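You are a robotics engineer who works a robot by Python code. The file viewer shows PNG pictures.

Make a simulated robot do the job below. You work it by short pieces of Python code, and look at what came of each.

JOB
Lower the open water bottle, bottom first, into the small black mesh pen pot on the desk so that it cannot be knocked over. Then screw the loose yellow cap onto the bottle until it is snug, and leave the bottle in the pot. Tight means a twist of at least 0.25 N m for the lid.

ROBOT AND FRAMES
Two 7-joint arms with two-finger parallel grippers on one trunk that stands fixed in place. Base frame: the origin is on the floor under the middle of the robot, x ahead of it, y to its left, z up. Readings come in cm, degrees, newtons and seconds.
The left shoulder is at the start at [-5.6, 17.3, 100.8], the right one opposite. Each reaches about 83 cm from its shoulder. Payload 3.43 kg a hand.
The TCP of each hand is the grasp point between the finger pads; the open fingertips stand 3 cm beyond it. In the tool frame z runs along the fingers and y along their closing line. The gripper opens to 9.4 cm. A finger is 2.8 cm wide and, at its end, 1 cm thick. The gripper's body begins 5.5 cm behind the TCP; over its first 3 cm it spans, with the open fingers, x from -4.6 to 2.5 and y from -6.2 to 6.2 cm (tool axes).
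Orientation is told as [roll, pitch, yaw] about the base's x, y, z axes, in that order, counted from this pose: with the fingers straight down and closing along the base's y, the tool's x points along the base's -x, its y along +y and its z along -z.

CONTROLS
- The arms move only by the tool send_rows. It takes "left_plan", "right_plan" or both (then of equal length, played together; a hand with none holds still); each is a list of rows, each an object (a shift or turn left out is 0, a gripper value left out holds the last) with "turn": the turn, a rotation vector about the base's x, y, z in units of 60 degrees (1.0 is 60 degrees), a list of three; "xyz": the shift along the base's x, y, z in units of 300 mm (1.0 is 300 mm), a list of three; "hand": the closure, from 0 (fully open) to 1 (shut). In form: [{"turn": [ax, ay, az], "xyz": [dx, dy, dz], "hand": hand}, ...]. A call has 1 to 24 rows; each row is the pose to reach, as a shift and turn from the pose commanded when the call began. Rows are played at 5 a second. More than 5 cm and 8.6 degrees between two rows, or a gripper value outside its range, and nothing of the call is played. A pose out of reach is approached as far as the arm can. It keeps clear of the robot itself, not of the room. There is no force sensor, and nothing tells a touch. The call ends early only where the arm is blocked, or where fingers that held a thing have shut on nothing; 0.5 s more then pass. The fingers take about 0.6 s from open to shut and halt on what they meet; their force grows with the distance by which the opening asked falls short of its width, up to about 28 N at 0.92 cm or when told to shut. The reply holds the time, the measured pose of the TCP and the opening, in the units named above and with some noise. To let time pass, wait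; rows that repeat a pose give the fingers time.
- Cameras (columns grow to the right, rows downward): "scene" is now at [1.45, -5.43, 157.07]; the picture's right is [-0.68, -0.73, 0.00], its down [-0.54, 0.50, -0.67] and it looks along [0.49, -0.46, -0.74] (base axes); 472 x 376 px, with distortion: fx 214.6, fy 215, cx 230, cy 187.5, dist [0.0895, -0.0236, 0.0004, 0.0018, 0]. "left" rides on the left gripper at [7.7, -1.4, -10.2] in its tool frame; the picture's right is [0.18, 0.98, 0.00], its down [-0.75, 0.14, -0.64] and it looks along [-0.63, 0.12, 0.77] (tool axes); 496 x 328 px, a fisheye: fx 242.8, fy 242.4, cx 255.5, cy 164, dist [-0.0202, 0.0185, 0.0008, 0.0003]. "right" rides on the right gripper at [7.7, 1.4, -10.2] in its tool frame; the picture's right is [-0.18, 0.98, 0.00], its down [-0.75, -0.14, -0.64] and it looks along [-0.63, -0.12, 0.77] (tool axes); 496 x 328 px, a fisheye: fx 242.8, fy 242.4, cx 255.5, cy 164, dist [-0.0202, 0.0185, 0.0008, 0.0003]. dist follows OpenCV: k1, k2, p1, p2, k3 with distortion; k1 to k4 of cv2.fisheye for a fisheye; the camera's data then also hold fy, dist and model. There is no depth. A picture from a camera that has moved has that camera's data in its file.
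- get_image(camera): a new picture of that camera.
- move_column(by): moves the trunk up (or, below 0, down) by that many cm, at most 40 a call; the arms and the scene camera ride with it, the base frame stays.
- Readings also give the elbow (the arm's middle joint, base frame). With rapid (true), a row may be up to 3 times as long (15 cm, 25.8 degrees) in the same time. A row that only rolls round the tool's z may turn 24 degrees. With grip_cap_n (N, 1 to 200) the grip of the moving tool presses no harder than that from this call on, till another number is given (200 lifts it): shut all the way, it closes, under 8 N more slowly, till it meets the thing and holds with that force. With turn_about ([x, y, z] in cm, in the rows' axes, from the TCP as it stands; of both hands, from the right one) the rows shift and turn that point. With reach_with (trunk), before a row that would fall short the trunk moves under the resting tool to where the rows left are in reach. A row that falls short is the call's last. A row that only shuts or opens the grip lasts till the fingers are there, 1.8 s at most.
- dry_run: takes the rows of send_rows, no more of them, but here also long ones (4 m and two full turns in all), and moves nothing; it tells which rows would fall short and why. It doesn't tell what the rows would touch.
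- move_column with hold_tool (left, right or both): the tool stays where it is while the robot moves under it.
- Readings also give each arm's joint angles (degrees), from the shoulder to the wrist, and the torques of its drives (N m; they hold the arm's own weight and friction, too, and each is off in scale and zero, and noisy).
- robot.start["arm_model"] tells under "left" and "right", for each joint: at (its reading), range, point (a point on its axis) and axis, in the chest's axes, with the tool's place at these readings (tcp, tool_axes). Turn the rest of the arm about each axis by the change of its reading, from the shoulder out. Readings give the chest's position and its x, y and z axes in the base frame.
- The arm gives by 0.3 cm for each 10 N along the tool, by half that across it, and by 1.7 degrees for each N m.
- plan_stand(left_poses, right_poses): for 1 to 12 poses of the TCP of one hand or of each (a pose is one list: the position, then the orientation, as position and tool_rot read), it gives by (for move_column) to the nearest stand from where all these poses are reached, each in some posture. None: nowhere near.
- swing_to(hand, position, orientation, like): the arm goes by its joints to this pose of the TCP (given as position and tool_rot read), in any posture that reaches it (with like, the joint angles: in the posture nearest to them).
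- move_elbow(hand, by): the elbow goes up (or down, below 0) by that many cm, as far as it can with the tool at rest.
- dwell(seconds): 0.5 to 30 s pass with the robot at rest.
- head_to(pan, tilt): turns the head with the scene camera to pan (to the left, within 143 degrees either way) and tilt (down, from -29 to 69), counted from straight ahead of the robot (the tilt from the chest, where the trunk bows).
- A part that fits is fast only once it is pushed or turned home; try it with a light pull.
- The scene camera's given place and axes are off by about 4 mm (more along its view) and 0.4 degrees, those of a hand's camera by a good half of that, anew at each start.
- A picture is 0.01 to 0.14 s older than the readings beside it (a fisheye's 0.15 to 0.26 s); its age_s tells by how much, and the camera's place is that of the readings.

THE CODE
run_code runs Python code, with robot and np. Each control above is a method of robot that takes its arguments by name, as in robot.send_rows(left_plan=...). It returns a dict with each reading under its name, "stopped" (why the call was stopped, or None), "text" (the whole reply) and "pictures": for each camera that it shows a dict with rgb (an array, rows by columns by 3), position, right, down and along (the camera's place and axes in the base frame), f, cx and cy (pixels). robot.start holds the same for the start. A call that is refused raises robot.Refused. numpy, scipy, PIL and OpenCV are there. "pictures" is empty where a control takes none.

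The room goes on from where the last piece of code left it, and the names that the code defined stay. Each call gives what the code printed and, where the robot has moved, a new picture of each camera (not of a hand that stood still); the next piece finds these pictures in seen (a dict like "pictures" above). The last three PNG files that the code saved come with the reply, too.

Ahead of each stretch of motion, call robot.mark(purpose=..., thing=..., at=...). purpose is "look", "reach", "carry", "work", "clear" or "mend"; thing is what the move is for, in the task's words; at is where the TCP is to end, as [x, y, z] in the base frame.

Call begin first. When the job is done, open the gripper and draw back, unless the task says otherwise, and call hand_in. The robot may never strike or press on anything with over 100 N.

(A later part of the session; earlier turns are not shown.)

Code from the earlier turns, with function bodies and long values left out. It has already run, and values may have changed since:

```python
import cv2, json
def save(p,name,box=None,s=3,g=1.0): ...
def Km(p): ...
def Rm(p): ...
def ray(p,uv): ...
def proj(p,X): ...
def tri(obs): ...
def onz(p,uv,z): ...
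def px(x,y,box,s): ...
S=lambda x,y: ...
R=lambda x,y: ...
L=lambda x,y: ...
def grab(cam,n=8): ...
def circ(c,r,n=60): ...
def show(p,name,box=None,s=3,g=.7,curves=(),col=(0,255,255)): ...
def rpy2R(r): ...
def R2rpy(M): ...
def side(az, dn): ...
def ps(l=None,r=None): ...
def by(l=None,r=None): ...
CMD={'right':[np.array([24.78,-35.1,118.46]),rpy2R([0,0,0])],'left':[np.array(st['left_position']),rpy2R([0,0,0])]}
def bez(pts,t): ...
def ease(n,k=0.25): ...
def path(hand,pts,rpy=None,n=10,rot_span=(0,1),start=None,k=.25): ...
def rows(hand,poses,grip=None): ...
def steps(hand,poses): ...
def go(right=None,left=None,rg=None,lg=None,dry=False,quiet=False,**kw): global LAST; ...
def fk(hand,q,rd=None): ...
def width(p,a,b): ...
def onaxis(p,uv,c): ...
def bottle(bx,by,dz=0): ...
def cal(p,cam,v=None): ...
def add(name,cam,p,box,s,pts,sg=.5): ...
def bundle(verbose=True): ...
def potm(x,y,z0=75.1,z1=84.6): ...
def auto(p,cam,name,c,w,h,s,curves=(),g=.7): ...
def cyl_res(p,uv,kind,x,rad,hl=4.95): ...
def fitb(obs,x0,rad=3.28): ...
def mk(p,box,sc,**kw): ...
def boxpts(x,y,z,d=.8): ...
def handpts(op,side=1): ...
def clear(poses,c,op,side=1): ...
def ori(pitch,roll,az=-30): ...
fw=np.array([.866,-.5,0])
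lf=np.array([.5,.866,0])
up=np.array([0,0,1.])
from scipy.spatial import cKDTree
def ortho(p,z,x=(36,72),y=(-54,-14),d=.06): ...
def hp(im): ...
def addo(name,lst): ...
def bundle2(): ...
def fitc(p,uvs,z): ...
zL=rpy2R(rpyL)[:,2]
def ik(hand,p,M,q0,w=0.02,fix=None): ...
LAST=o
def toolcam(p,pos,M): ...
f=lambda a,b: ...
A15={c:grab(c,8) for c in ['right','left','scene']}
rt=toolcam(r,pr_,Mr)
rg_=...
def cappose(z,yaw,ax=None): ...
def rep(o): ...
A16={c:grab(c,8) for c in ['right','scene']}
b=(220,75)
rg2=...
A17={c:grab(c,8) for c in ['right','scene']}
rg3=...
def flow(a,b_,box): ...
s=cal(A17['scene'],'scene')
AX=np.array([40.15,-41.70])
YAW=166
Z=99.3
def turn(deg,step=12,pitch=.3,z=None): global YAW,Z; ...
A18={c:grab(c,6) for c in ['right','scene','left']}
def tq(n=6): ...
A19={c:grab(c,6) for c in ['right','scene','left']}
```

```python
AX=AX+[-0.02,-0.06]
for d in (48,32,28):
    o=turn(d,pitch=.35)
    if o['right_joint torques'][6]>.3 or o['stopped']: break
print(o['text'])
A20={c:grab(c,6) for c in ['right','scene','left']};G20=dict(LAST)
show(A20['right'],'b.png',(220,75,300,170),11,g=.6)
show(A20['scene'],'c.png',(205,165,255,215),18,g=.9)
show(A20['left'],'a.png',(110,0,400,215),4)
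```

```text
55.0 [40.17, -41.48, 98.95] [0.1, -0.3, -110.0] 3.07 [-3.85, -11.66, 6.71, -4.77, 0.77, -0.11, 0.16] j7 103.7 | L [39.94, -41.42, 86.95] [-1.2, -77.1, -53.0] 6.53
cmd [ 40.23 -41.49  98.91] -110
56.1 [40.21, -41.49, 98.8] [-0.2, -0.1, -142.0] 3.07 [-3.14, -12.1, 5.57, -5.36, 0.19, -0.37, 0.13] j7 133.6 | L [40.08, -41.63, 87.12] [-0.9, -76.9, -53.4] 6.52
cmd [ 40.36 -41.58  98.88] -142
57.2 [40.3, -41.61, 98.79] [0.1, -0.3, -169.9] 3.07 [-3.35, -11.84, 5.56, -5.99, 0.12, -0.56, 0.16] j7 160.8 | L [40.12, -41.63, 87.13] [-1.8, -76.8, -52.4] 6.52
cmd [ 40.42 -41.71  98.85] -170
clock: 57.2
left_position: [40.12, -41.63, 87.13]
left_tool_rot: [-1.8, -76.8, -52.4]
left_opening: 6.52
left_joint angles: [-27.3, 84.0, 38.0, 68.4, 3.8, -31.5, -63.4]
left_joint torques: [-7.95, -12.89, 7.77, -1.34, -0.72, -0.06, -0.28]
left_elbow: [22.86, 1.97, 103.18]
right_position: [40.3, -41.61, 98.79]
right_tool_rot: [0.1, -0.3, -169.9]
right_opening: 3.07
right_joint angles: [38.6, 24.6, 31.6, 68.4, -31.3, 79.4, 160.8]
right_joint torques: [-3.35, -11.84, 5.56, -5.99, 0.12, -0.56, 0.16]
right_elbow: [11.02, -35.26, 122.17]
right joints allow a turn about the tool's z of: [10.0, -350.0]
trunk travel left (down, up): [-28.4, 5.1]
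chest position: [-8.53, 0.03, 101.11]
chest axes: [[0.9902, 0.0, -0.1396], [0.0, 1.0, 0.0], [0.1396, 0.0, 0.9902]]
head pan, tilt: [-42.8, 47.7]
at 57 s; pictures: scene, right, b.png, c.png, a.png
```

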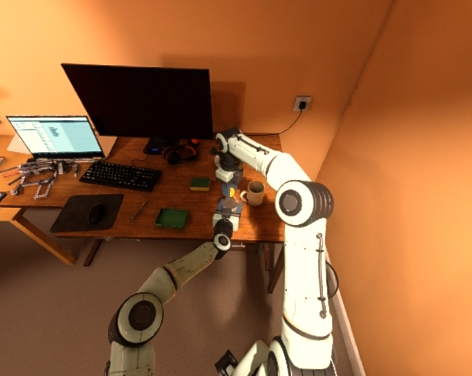

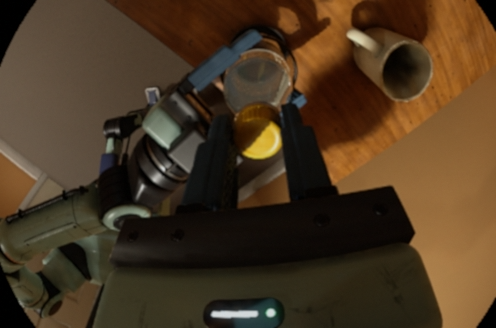

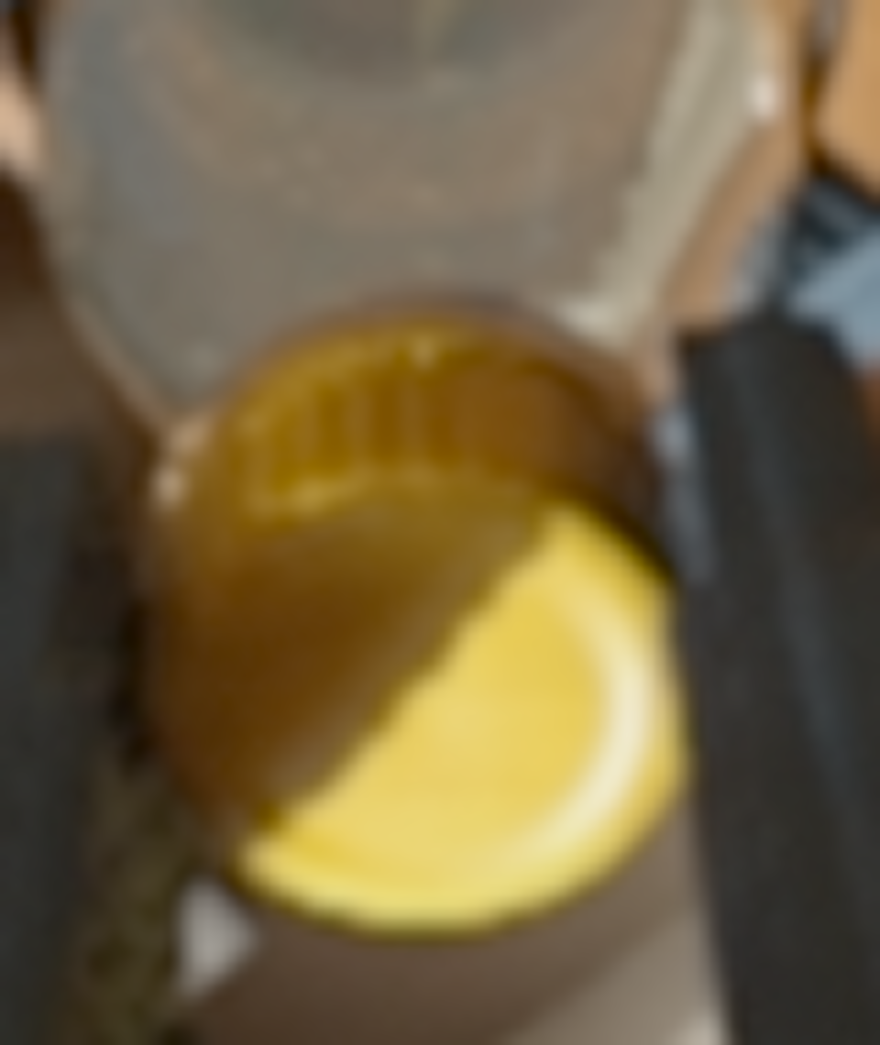

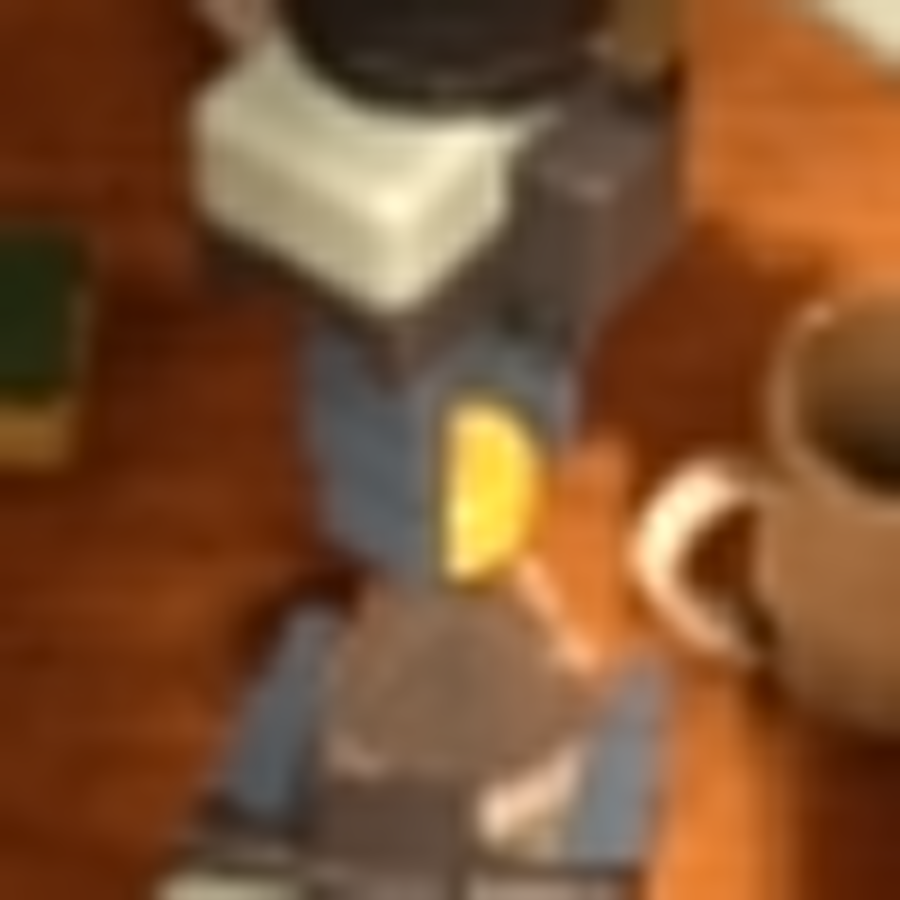

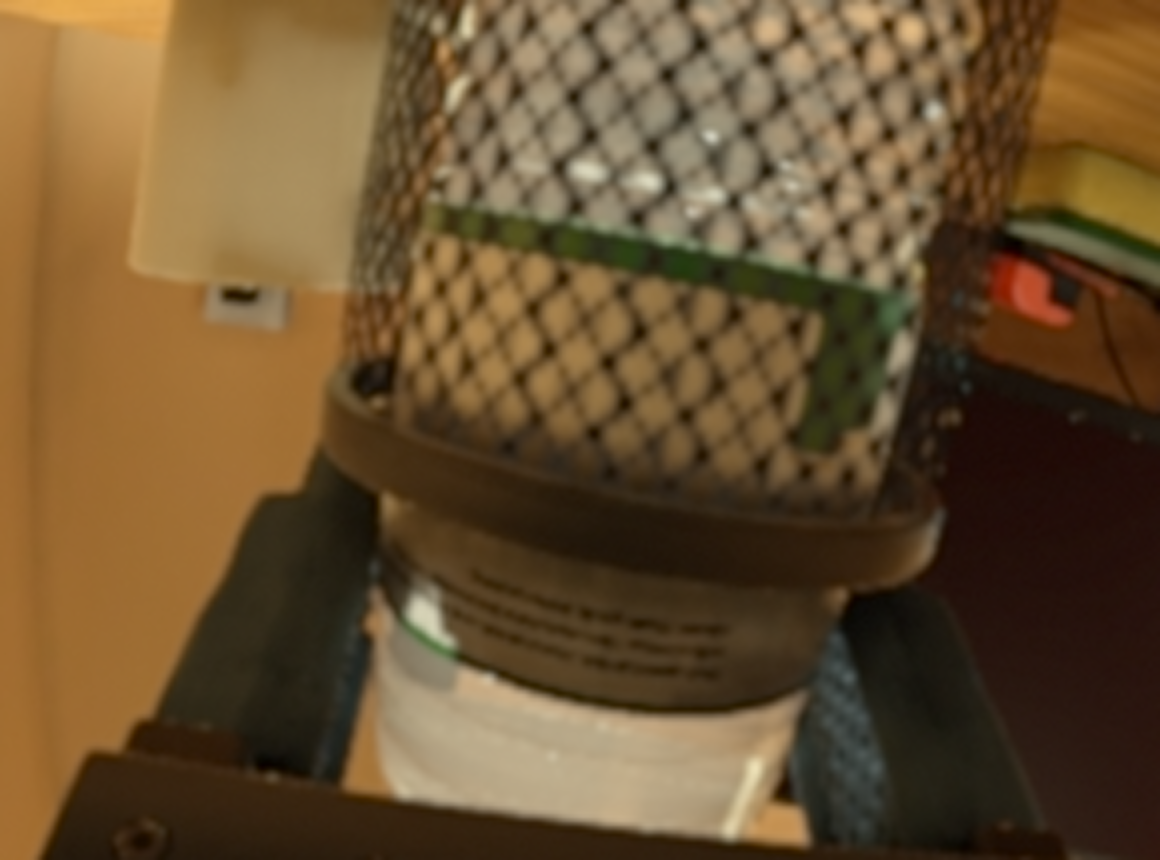

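```python
robot.mark(purpose='work',thing='yellow cap',at=[40.1,-41.7,98.9])
p0=CMD['right'][0].copy();tgt=np.array([40.1,-41.72,98.95])
n=15;es=ease(n,.15)
p=[tuple(CMD['right'])]+[(p0+(tgt-p0)*min(1,3*e),rpy2R([0,0,YAW+300*e])) for e in es]
print(steps('right',p))
try:
    o=go(right=p,rg=.47,quiet=True);YAW+=300;rep(o)
except robot.Refused as e: print(e)
A21={c:grab(c,6) for c in ['right','scene','left']};G21=dict(LAST)
show(A21['right'],'b.png',(210,75,310,170),10,g=.6)
show(A21['scene'],'c.png',(205,165,255,215),18,g=.9)
```

```text
(np.float64(0.0737350499560492), np.float64(22.36120773876106))
61.2 [40.1, -41.76, 98.91] [0.0, -0.2, 130.1] 4.98 [-2.5, -11.67, 8.61, -3.54, -0.22, 0.06, 0.04] j7 -125.0 | L [39.88, -41.52, 86.93] [0.2, -76.9, -54.2] 6.52
at 61 s; pictures: scene, right, b.png, c.png
```

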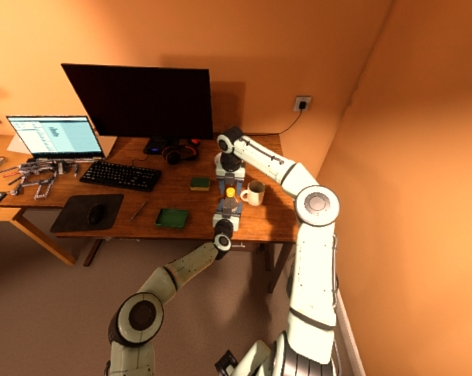

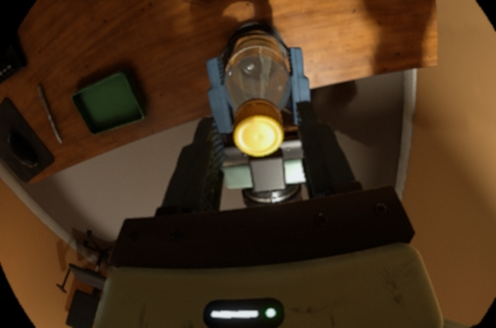

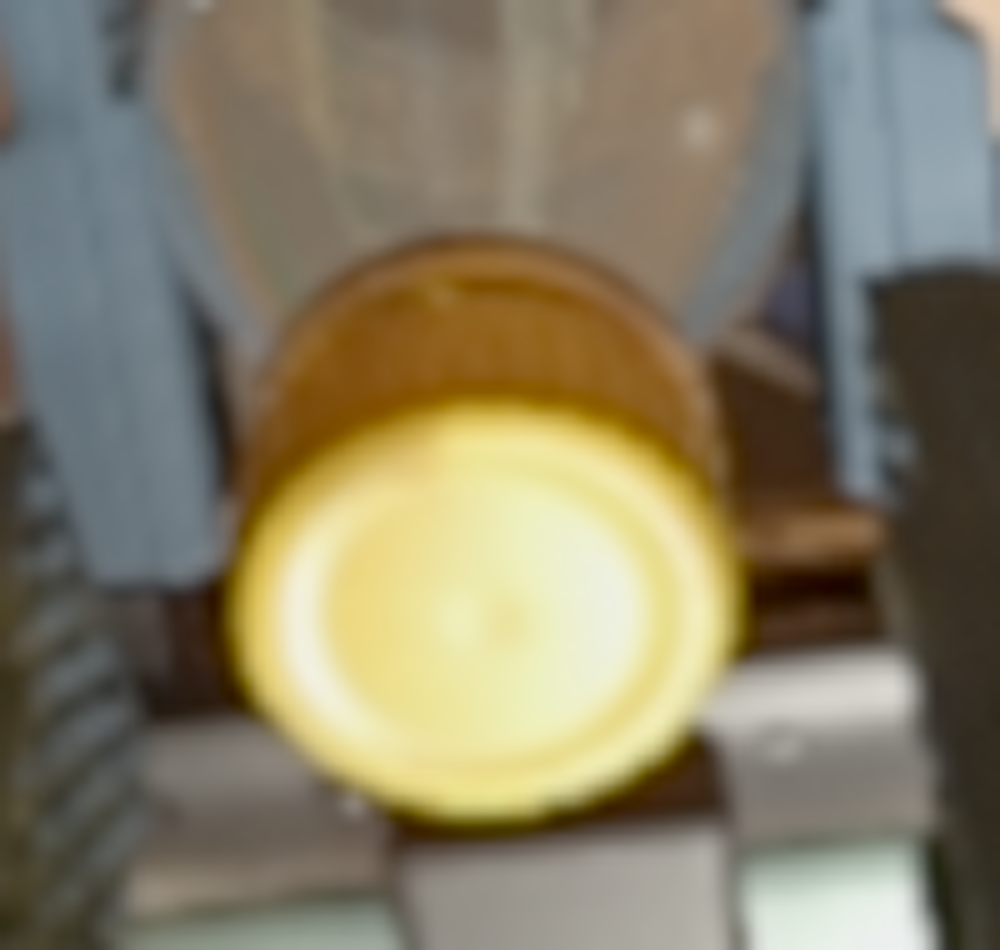

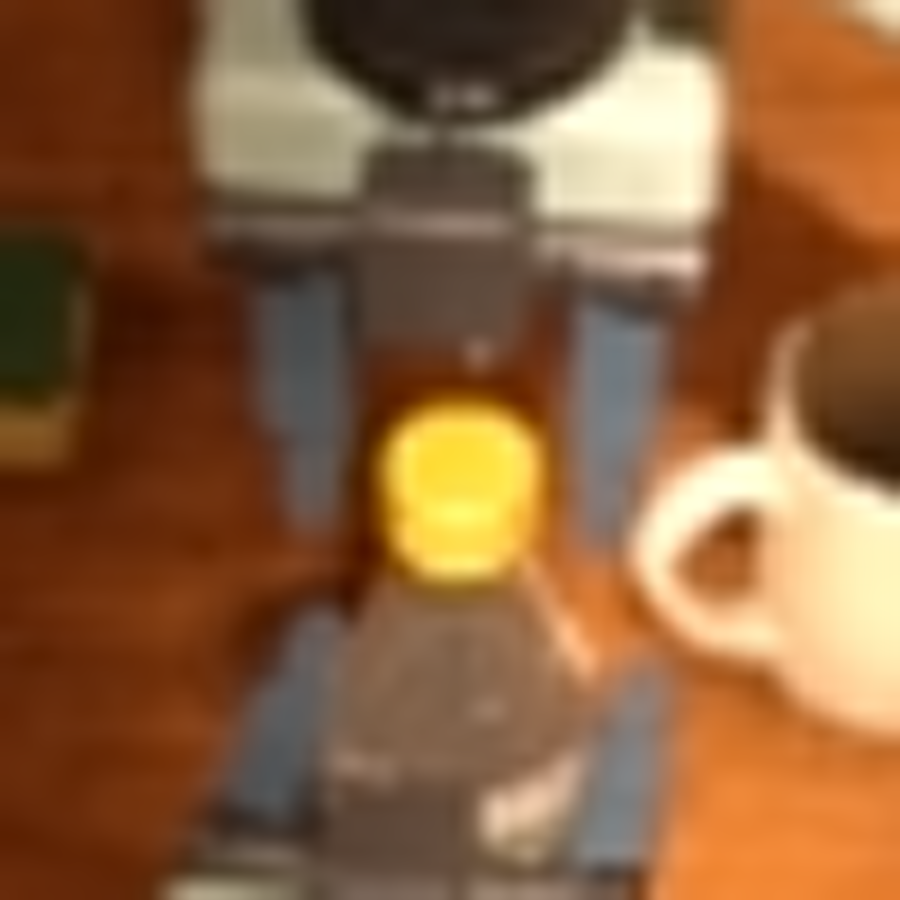

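```python
ECC=0;AX=np.array([40.08,-41.69]);Z=98.92
o=go(right=[tuple(CMD['right'])],rg=1,grip_cap_n=22,quiet=True);rep(o)
for d in (60,45,45,45,45,40):
    o=turn(d,step=15,pitch=.32);print('   L',o['left_joint torques'])
    if o['right_joint torques'][6]>.27 or o['stopped']: break
A22={c:grab(c,6) for c in ['right','scene','left']};G22=dict(LAST)
show(A22['right'],'b.png',(220,75,300,170),11,g=.6)
show(A22['scene'],'c.png',(205,165,255,215),18,g=.9)
show(A22['left'],'a.png',(110,0,400,215),4)
```

```text
62.3 [40.12, -41.75, 98.91] [0.0, -0.2, 130.1] 3.05 [-2.03, -11.8, 8.04, -3.45, -0.17, 0.07, 0.11] j7 -125.0 | L [39.87, -41.53, 86.93] [0.0, -77.0, -54.1] 6.52
63.7 [40.08, -41.76, 98.91] [0.0, 0.3, 71.0] 3.07 [-2.52, -11.19, 6.82, -4.04, 0.22, -0.07, 0.51] j7 -68.4 | L [39.89, -41.48, 86.93] [-0.9, -77.0, -54.1] 6.52
cmd [ 40.08 -41.69  98.87] 70
   L [-6.3, -13.67, 7.52, -2.77, -0.51, -0.96, -0.02]
at 64 s; pictures: scene, right, b.png, c.png, a.png
```

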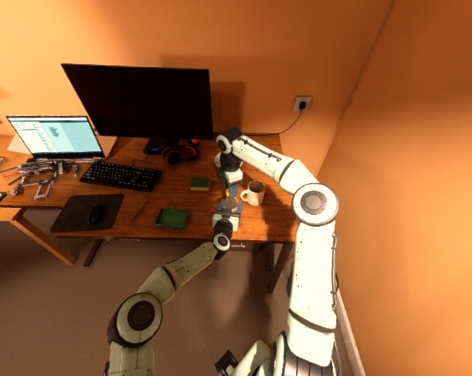

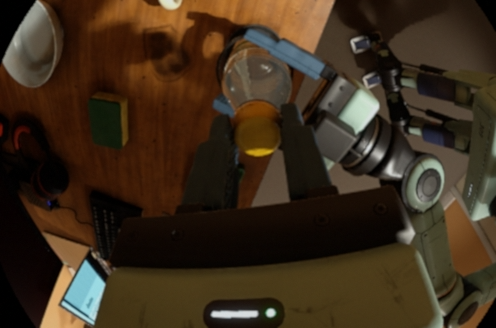

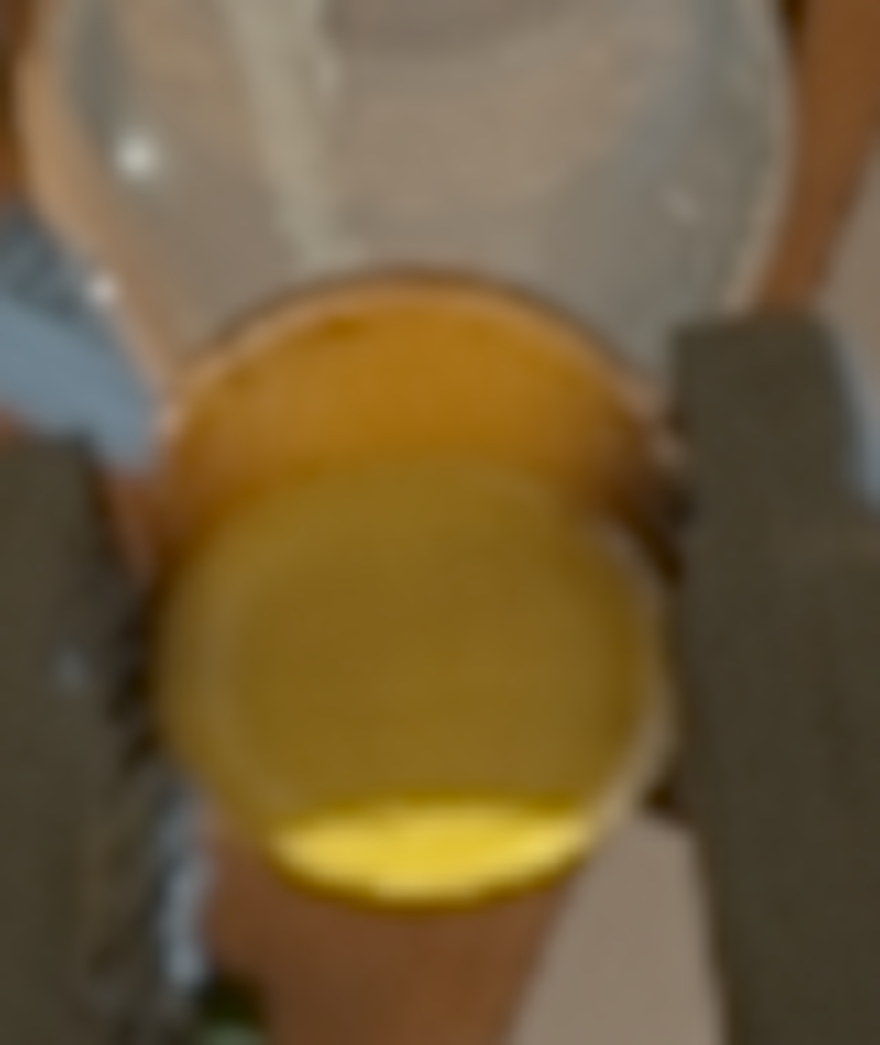

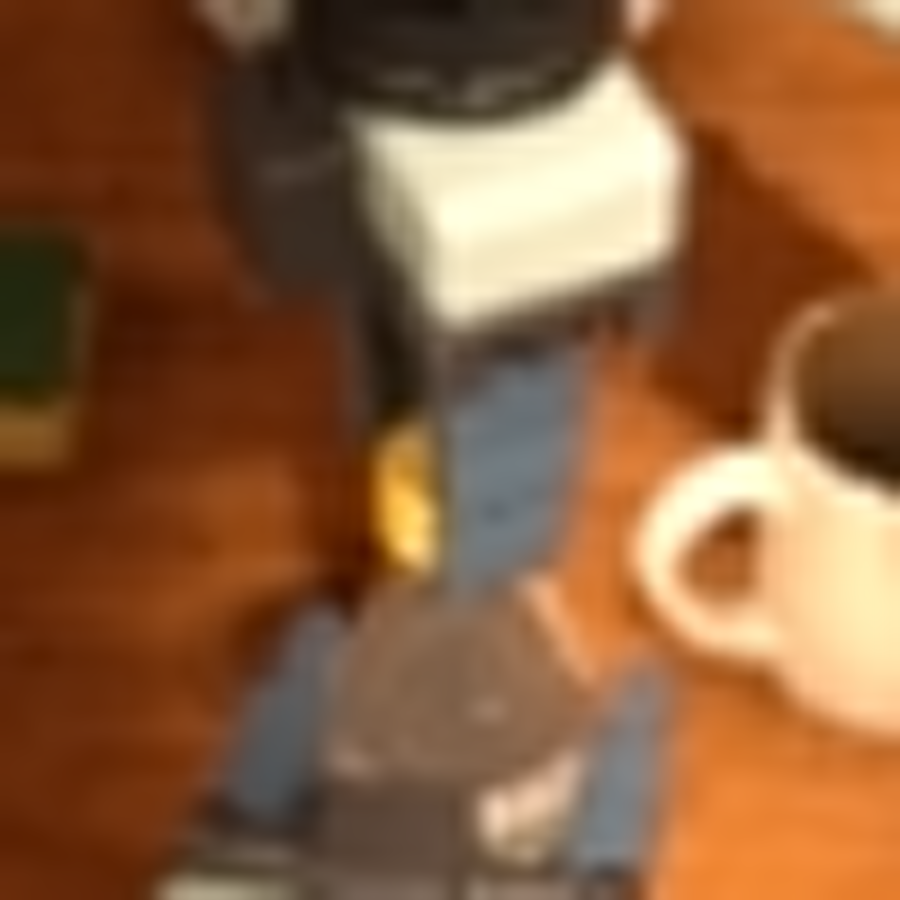

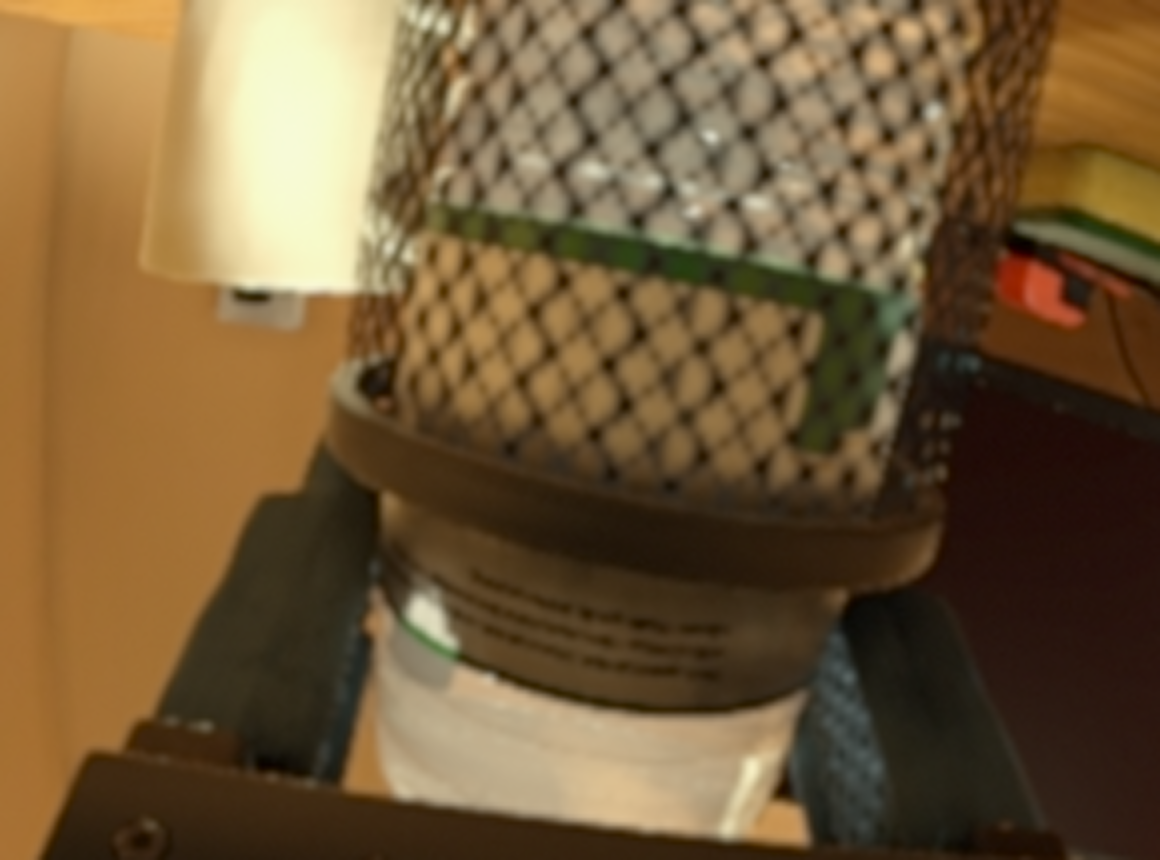

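```python
o=turn(7,step=4,pitch=.2);print('   L',o['left_joint torques'])
A23={c:grab(c,6) for c in ['right','scene','left']};G23=dict(LAST)
print('left cam: socket',flow(A21['left'],A22['left'],(150,60,190,90)),flow(A21['left'],A23['left'],(150,60,190,90)),'label',flow(A15['left'],A23['left'],(225,140,295,172)))
show(A23['right'],'b.png',(220,75,300,170),11,g=.6)
```

```text
64.7 [40.08, -41.8, 98.91] [0.0, 0.0, 63.7] 3.07 [-1.59, -11.94, 7.71, -4.04, 0.08, -0.11, 0.51] j7 -61.9 | L [39.88, -41.51, 86.93] [-0.4, -76.9, -54.4] 6.52
cmd [ 40.08 -41.69  98.86] 63
   L [-6.58, -13.58, 7.5, -3.25, -0.37, -0.89, -0.01]
left cam: socket (array([6.01, 0.03]), 0.984) (array([5.88, 0.28]), 0.98) label (array([ 0.13, -0.11]), 0.989)
at 65 s; pictures: scene, right, b.png
```

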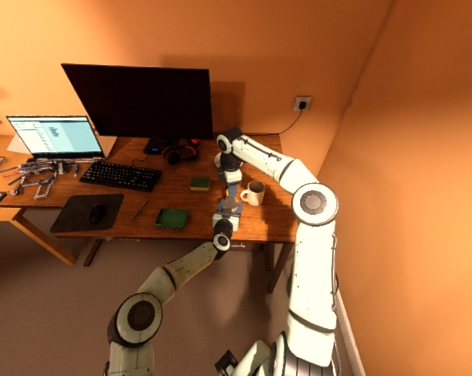

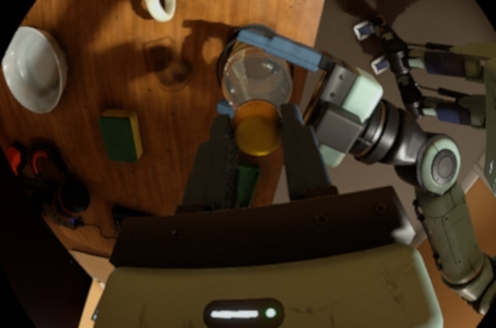

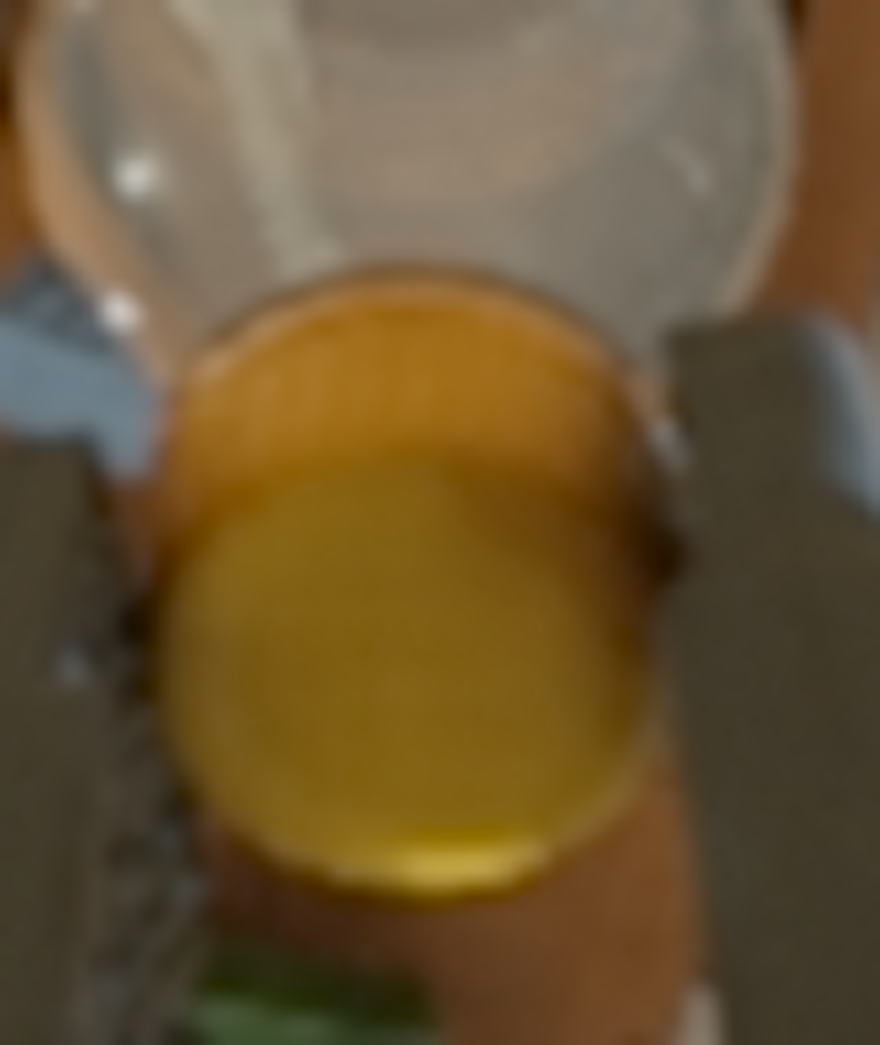

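```python
p=[cappose(Z+dz,YAW-a) for dz,a in [(.12,6),(.24,13),(.32,20),(.32,27),(.32,32)]]
o=go(right=p,rg=1,grip_cap_n=27,quiet=True);YAW-=32;Z+=.32;rep(o);print('   L',o['left_joint torques'],CMD['right'][0],YAW)
A24={c:grab(c,6) for c in ['right','scene','left']};G24=dict(LAST)
print('left cam: socket',flow(A21['left'],A24['left'],(150,60,190,90)),'label',flow(A15['left'],A24['left'],(225,140,295,172)))
show(A24['right'],'b.png',(220,75,300,170),11,g=.6)
```

```text
66.2 [40.06, -41.73, 98.94] [-0.1, -0.4, 31.7] 3.05 [-2.22, -13.67, 7.76, -4.43, 0.44, 0.43, 0.5] j7 -31.3 | L [39.81, -41.61, 87.0] [0.5, -77.1, -55.4] 6.38
   L [-4.81, -13.16, 6.69, -3.92, -0.21, -1.61, 0.11] [ 40.08 -41.69  99.18] 31
left cam: socket (array([ 8.99, -0.05]), 0.973) label (array([11.15, -1.32]), 0.89)
at 66 s; pictures: scene, right, b.png
```

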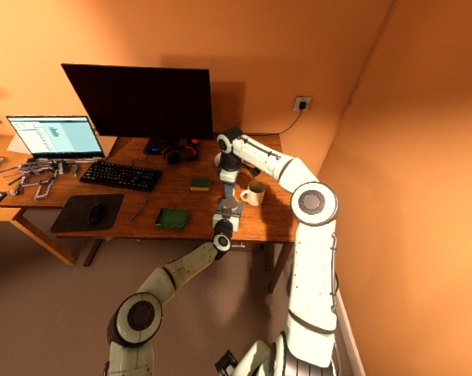

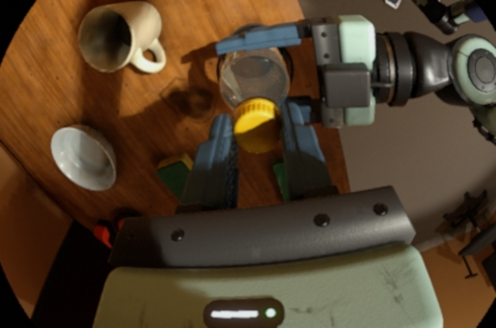

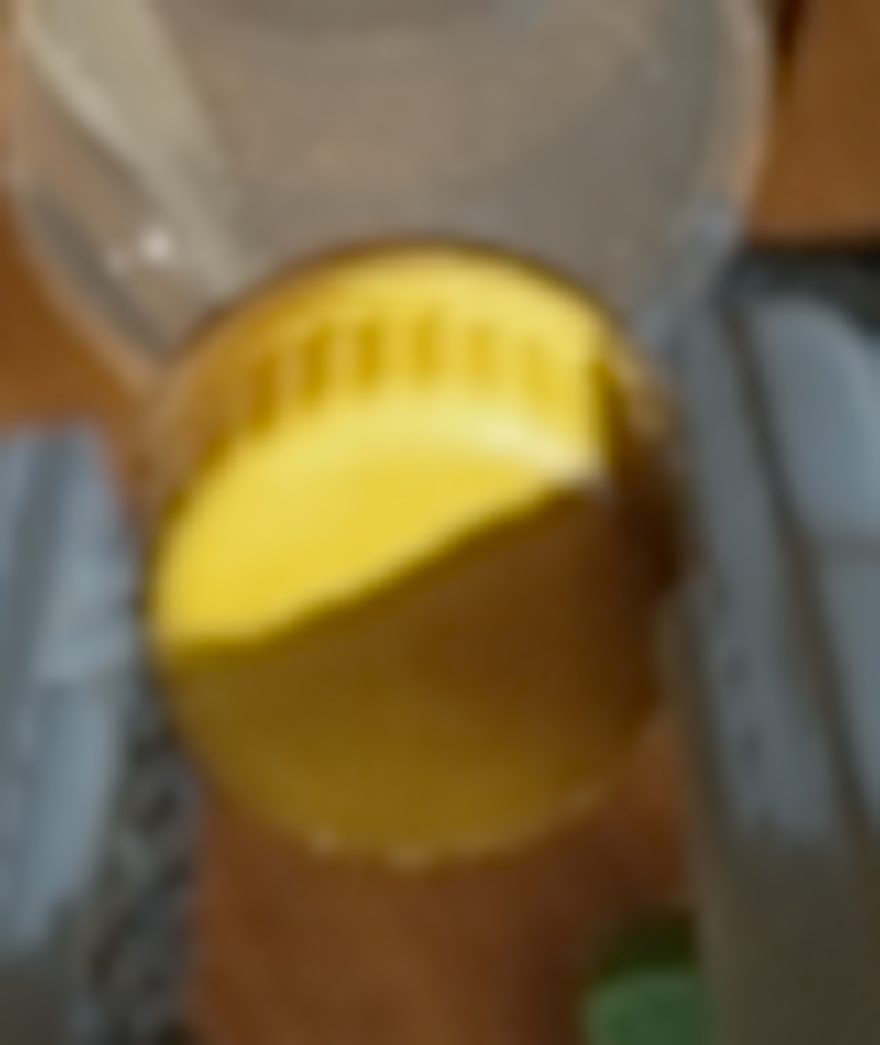

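```python
Wn=np.array([40.05,-41.68]);rpyS=[0,-76,-30]
SG=np.array([*Wn,87.3])-0.45*fw
Lend=np.array([33,-9,97.])
l0=tuple(CMD['left']);r0=tuple(CMD['right'])
pl=[l0]+path('left',[l0[0]-11*zL,l0[0]-17*zL,Lend],[0,-70,-45],n=14,rot_span=(.35,1),k=.3);pl+=[pl[-1]]*9
pr=[r0]*4+path('right',[r0[0]+2*up-5*fw,SG+7*up-7*fw,SG+.5*up-4*fw,SG],rpyS,n=20,rot_span=(0.03,.9),k=.2)
def clear2(poses,c,op,side=1):
    return clear([(p-[0,0,.3],M) for p,M in poses],c,op,side)
print(clear2(pr,Wn,9.4));print(clear(pl,Wn,9.4,-1))
print(np.array([cKDTree(handpts(9.4,-1)@Ml.T+a).query(handpts(9.4)@M.T+b)[0].min() for (a,Ml),(b,M) in zip(pl,pr)]))
d=go(right=pr,left=pl,dry=True)
```

```text
[3.   3.   3.   3.   2.84 2.32 1.72 1.16 0.69 0.47 0.48 0.65 0.91 1.03
 1.01 0.98 0.95 0.87 0.98 1.23 1.4  1.4  1.4  1.4 ]
[ 1.38  1.38  1.38  1.54  2.59  4.35  6.34  8.44 10.83 13.58 16.6  19.73
 22.73 24.98 25.82 25.82 25.82 25.82 25.82 25.82 25.82 25.82 25.82 25.82]
[ 2.89  2.87  2.89  3.43  5.09  6.78  6.19  5.44  5.43  6.74  8.44 10.81
 13.36 15.14 15.43 14.93 14.65 14.56 14.66 14.03 13.44 13.46 13.44 13.44]
[(np.float64(1.1439633697249838), np.float64(6.340701482656682)), (np.float64(4.009673560002746), np.float64(1.5973819561867975))]
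every row is in reach
at 66 s; pictures: scene
```

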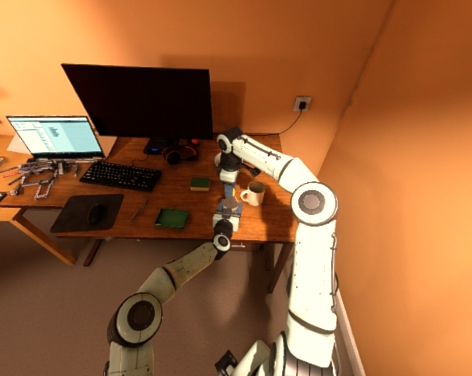

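```python
R1=r0[0]-4.5*fw-1.0*up
pl=[l0]*4+path('left',[l0[0]-11*zL,l0[0]-17*zL,Lend],[0,-70,-45],n=14,rot_span=(.35,1),k=.3)
pr1=[r0]*2+[(bez([r0[0],r0[0]+2*up,r0[0]+1.5*up-1.5*fw,R1],e),ori(-36*max(0,(e-.3)/.7)**1.3,61*max(0,1-e/.7))) for e in ease(16,.2)]
pr2=path('right',[SG+6*up-6*fw,SG+.5*up-3.5*fw,SG],rpyS,n=10,rot_span=(0,.95),k=.3,start=pr1[-1])
print(clear2(pr1,Wn,9.4),clear2(pr2,Wn,9.4))
dd=np.array([cKDTree(handpts(9.4,-1)@Ml.T+a).query(handpts(9.4)@M.T+b)[0].min() for (a,Ml),(b,M) in zip(pl,pr1)]);print(dd)
d=go(right=pr1,left=pl,dry=True)
if 'every row' in d['text'] and clear2(pr1,Wn,9.4).min()>1.2 and dd.min()>2.5:
    robot.mark(purpose='clear',thing='yellow cap and water bottle',at=[float(v) for v in R1])
    o=go(right=pr1,left=pl,rg=0,lg=[1,1]+[0]*16)
    A25={c:grab(c,6) for c in ['right','scene','left']};G25=dict(LAST)
    prof=[(81.5,3.27),(86.45,3.27),(94.95,1.6),(95.5,1.6),(96.75,1.5)]
    show(cal(A25['right'],'right'),'a.png',(160,0,350,200),5,curves=bottle(*Wn))
    auto(A25['left'],'left','b.png',(*Wn,88),150,160,6,bottle(*Wn))
```

```text
[3.   3.   3.   3.02 2.98 2.9  2.83 2.82 2.84 2.87 2.91 2.98 3.04 3.03
 3.05 3.13 3.21 3.25] [3.3  3.39 3.14 2.52 1.8  1.42 1.4  1.4  1.4  1.4 ]
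[ 2.89  2.89  2.96  3.2   3.49  3.73  4.19  5.72  7.3   7.28  8.3  10.31
 10.12 10.34 10.45 12.08 13.97 14.78]
[(np.float64(0.7029095549031658), np.float64(7.411102711632495)), (np.float64(4.009673560002746), np.float64(1.5973819561867975))]
every row is in reach
clock: 70.9
left_position: [33.1, -9.13, 96.93]
left_tool_rot: [-0.4, -69.8, -44.7]
left_opening: 9.36
left_joint angles: [13.4, 30.7, 49.8, 139.2, 8.8, -43.1, -51.3]
left_joint torques: [-3.5, -7.74, 5.29, -3.23, -0.41, -0.93, -0.16]
left_elbow: [16.16, 28.2, 122.2]
right_position: [36.08, -39.43, 98.16]
right_tool_rot: [0.2, -36.0, -30.0]
right_opening: 9.38
right_joint angles: [77.4, -5.1, 57.2, 118.5, -46.8, 18.4, 44.3]
right_joint torques: [-1.84, -6.06, 1.58, -5.49, -0.17, -0.43, 0.06]
right_elbow: [1.43, -26.81, 131.33]
left joints allow a turn about the tool's z of: [210.0, -320.0]
right joints allow a turn about the tool's z of: [230.0, -220.0]
trunk travel left (down, up): [-28.4, 5.1]
chest position: [-8.52, 0.03, 101.14]
chest axes: [[0.9903, 0.0, -0.1393], [0.0, 1.0, 0.0], [0.1393, 0.0, 0.9903]]
head pan, tilt: [-42.8, 47.7]
b.png left (73, 0) 6
at 71 s; pictures: scene, right, left, a.png, b.png
```

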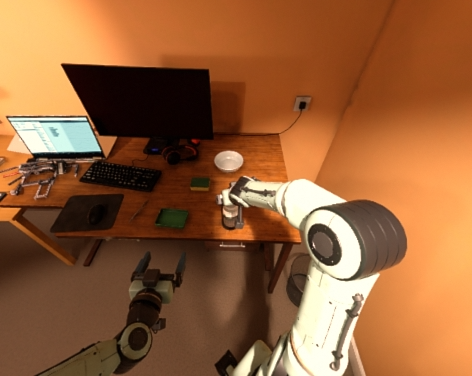

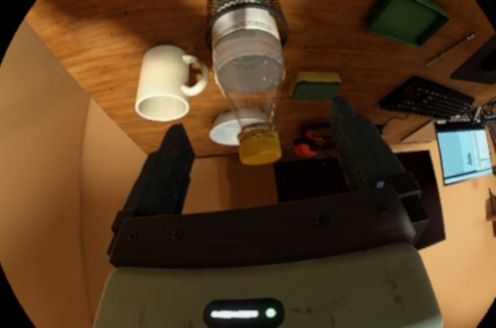

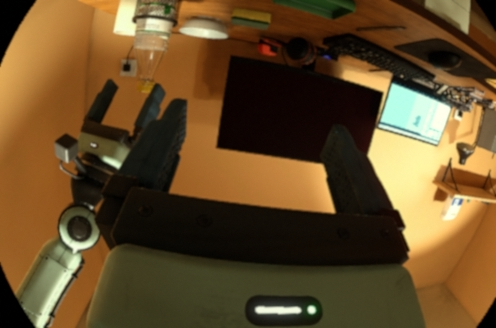

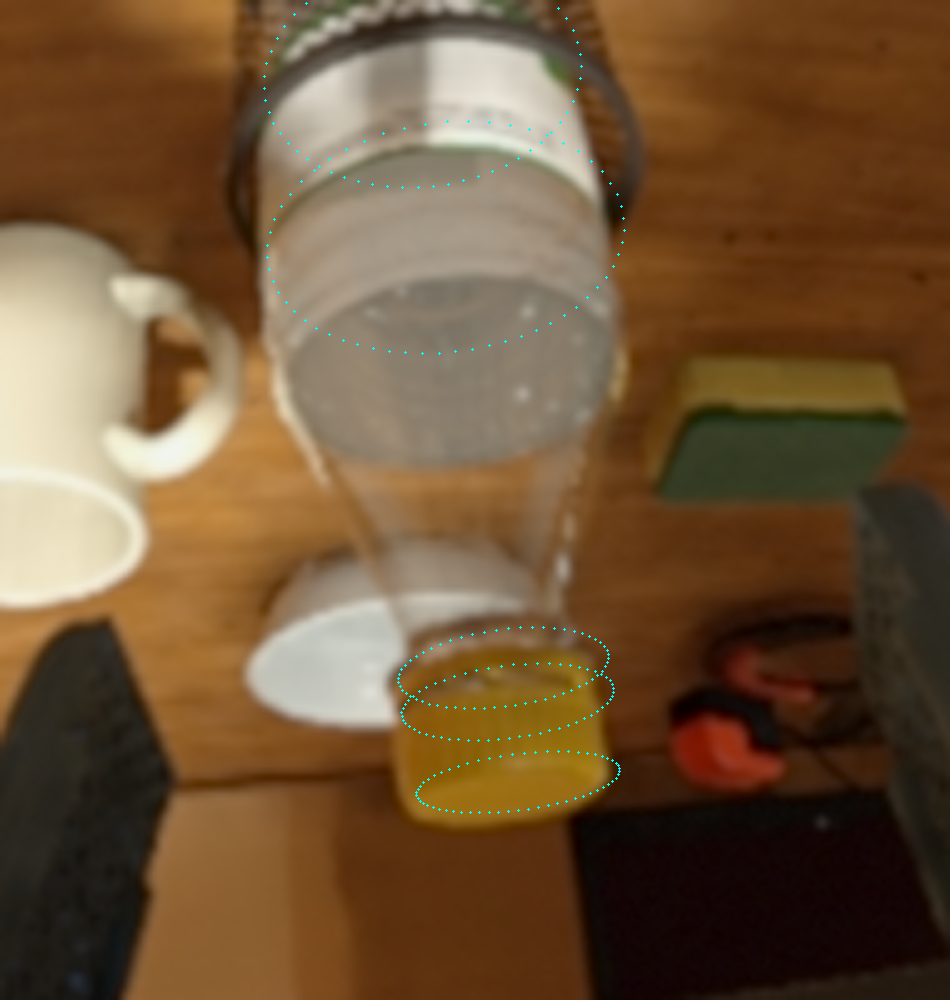

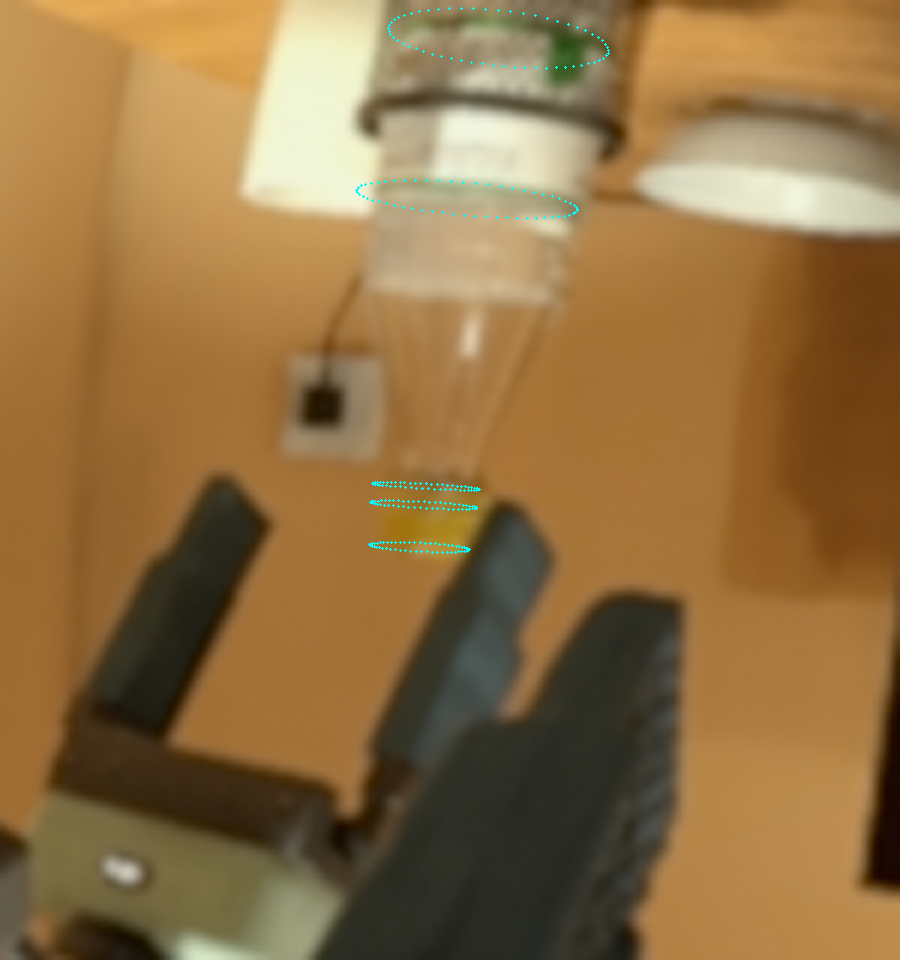

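```python
Wn=np.array([40.35,-42.05]);SG=np.array([*Wn,87.35])-0.45*fw
pr2=path('right',[SG+6*up-6*fw,SG+.5*up-3.5*fw,SG],rpyS,n=10,rot_span=(0,.95),k=.3)
d=go(right=pr2+[(np.array([55.85,-50.8,87.6]),rpy2R(rpyS)),(np.array([44,-44,96.]),rpy2R([0,-70,-30]))],dry=True);print(steps('right',pr2))
if 'every row' in d['text']:
    robot.mark(purpose='reach',thing='water bottle in the pen pot',at=[float(v) for v in SG])
    o=go(right=pr2,rg=0,quiet=True);rep(o);print(o['right_joint angles'],o['right_elbow'])
    A26={c:grab(c,4) for c in ['right','left']}
    show(cal(A26['right'],'right'),'a.png',(110,0,380,215),4,curves=bottle(*Wn))
```

```text
[(np.float64(18.250909322277614), np.float64(6.000000000000009))]
every row is in reach
(np.float64(1.8096586143921662), np.float64(5.354380948005262))
75.7 [40.0, -41.82, 87.34] [0.9, -76.0, -30.6] 9.38 [-0.96, -8.99, 8.84, -2.24, -1.19, -0.42, 0.03] j7 -53.4 | L [33.07, -9.08, 96.97] [-0.3, -69.8, -44.8] 9.36
[77.4, 47.0, 61.1, 129.6, 0.7, -71.3, -53.4] [4.17, -46.37, 110.65]
at 76 s; pictures: scene, right, a.png
```

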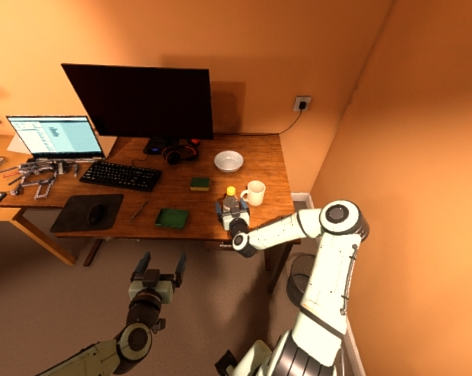

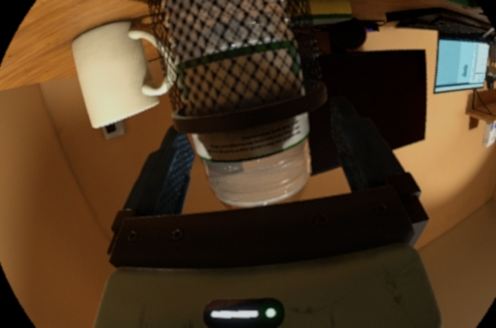

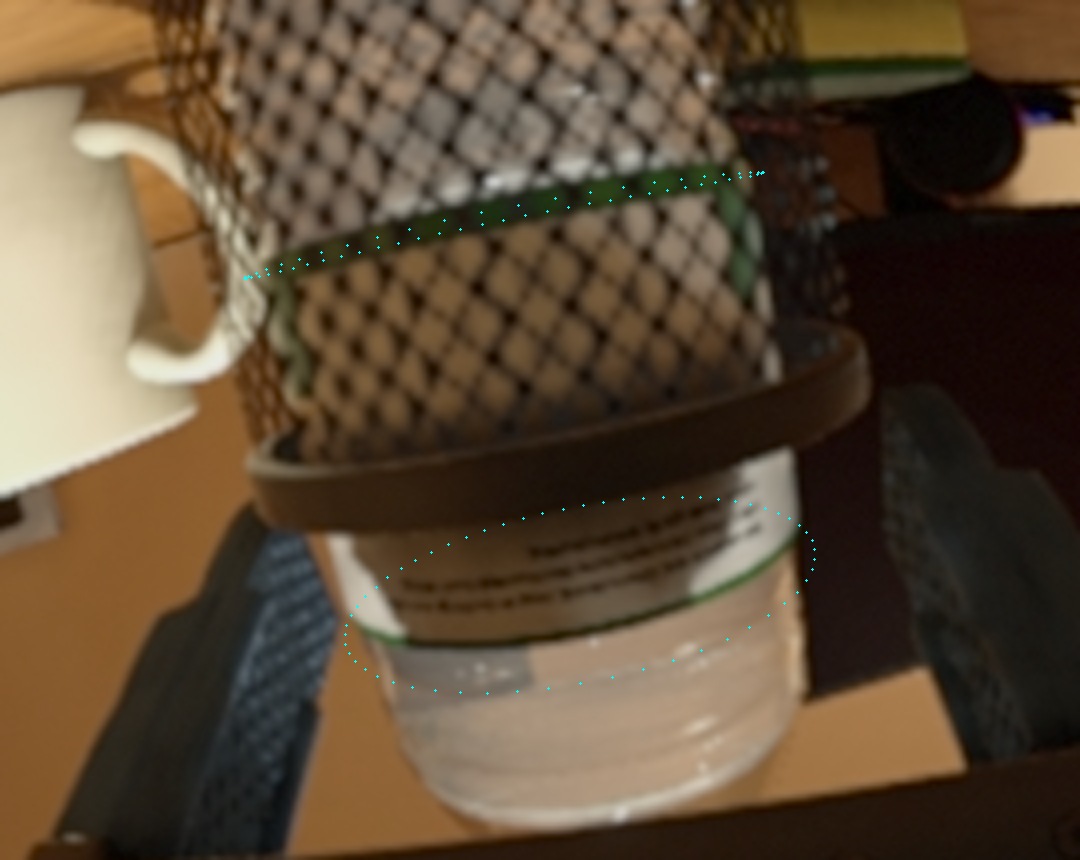

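```python
M=rpy2R(rpyS);SG2=SG+.5*fw-.15*lf
o=go(right=[(SG2,M),(SG2,M)],rg=[0,1],grip_cap_n=27,quiet=True);rep(o)
A27=grab('right',3);show(A27,'a.png',(110,0,380,215),4)
if 6.2<o['right_opening']<6.8:
    E=np.array([55.8,-50.85,87.55])
    robot.mark(purpose='carry',thing='water bottle in the pen pot',at=[55.8,-50.85,87.3])
    p=path('right',[E],None,n=16,k=.35)
    p=[(np.array([q[0],q[1],87.55]),M) for q,_ in p]
    o=go(right=p,quiet=True);rep(o);print(o['right_joint angles'],o['right_elbow'])
    A28={c:grab(c,4) for c in ['right','left','scene']}
    show(A28['right'],'b.png',(110,0,380,215),4)
    auto(A28['left'],'left','c.png',(56.5,-51.2,88),150,130,7,potm(56.53,-51.2,74.8,84.3))
```

```text
76.8 [40.33, -42.24, 87.38] [0.7, -75.8, -30.7] 6.41 [-1.14, -9.69, 8.41, -2.58, -1.08, -0.51, 0.04] j7 -53.4 | L [33.02, -9.12, 97.02] [-0.2, -69.9, -44.6] 9.36
80.4 [55.84, -50.79, 87.52] [0.5, -75.8, -30.5] 6.41 [-3.3, -15.37, 11.36, -4.23, -1.33, -0.62, 0.08] j7 -62.0 | L [33.05, -9.15, 97.0] [-0.3, -69.8, -44.7] 9.36
[59.2, 55.9, 55.2, 84.3, 7.3, -43.2, -62.0] [12.27, -43.76, 106.06]
c.png left (119, 0) 7
at 80 s; pictures: scene, right, a.png, b.png, c.png
```

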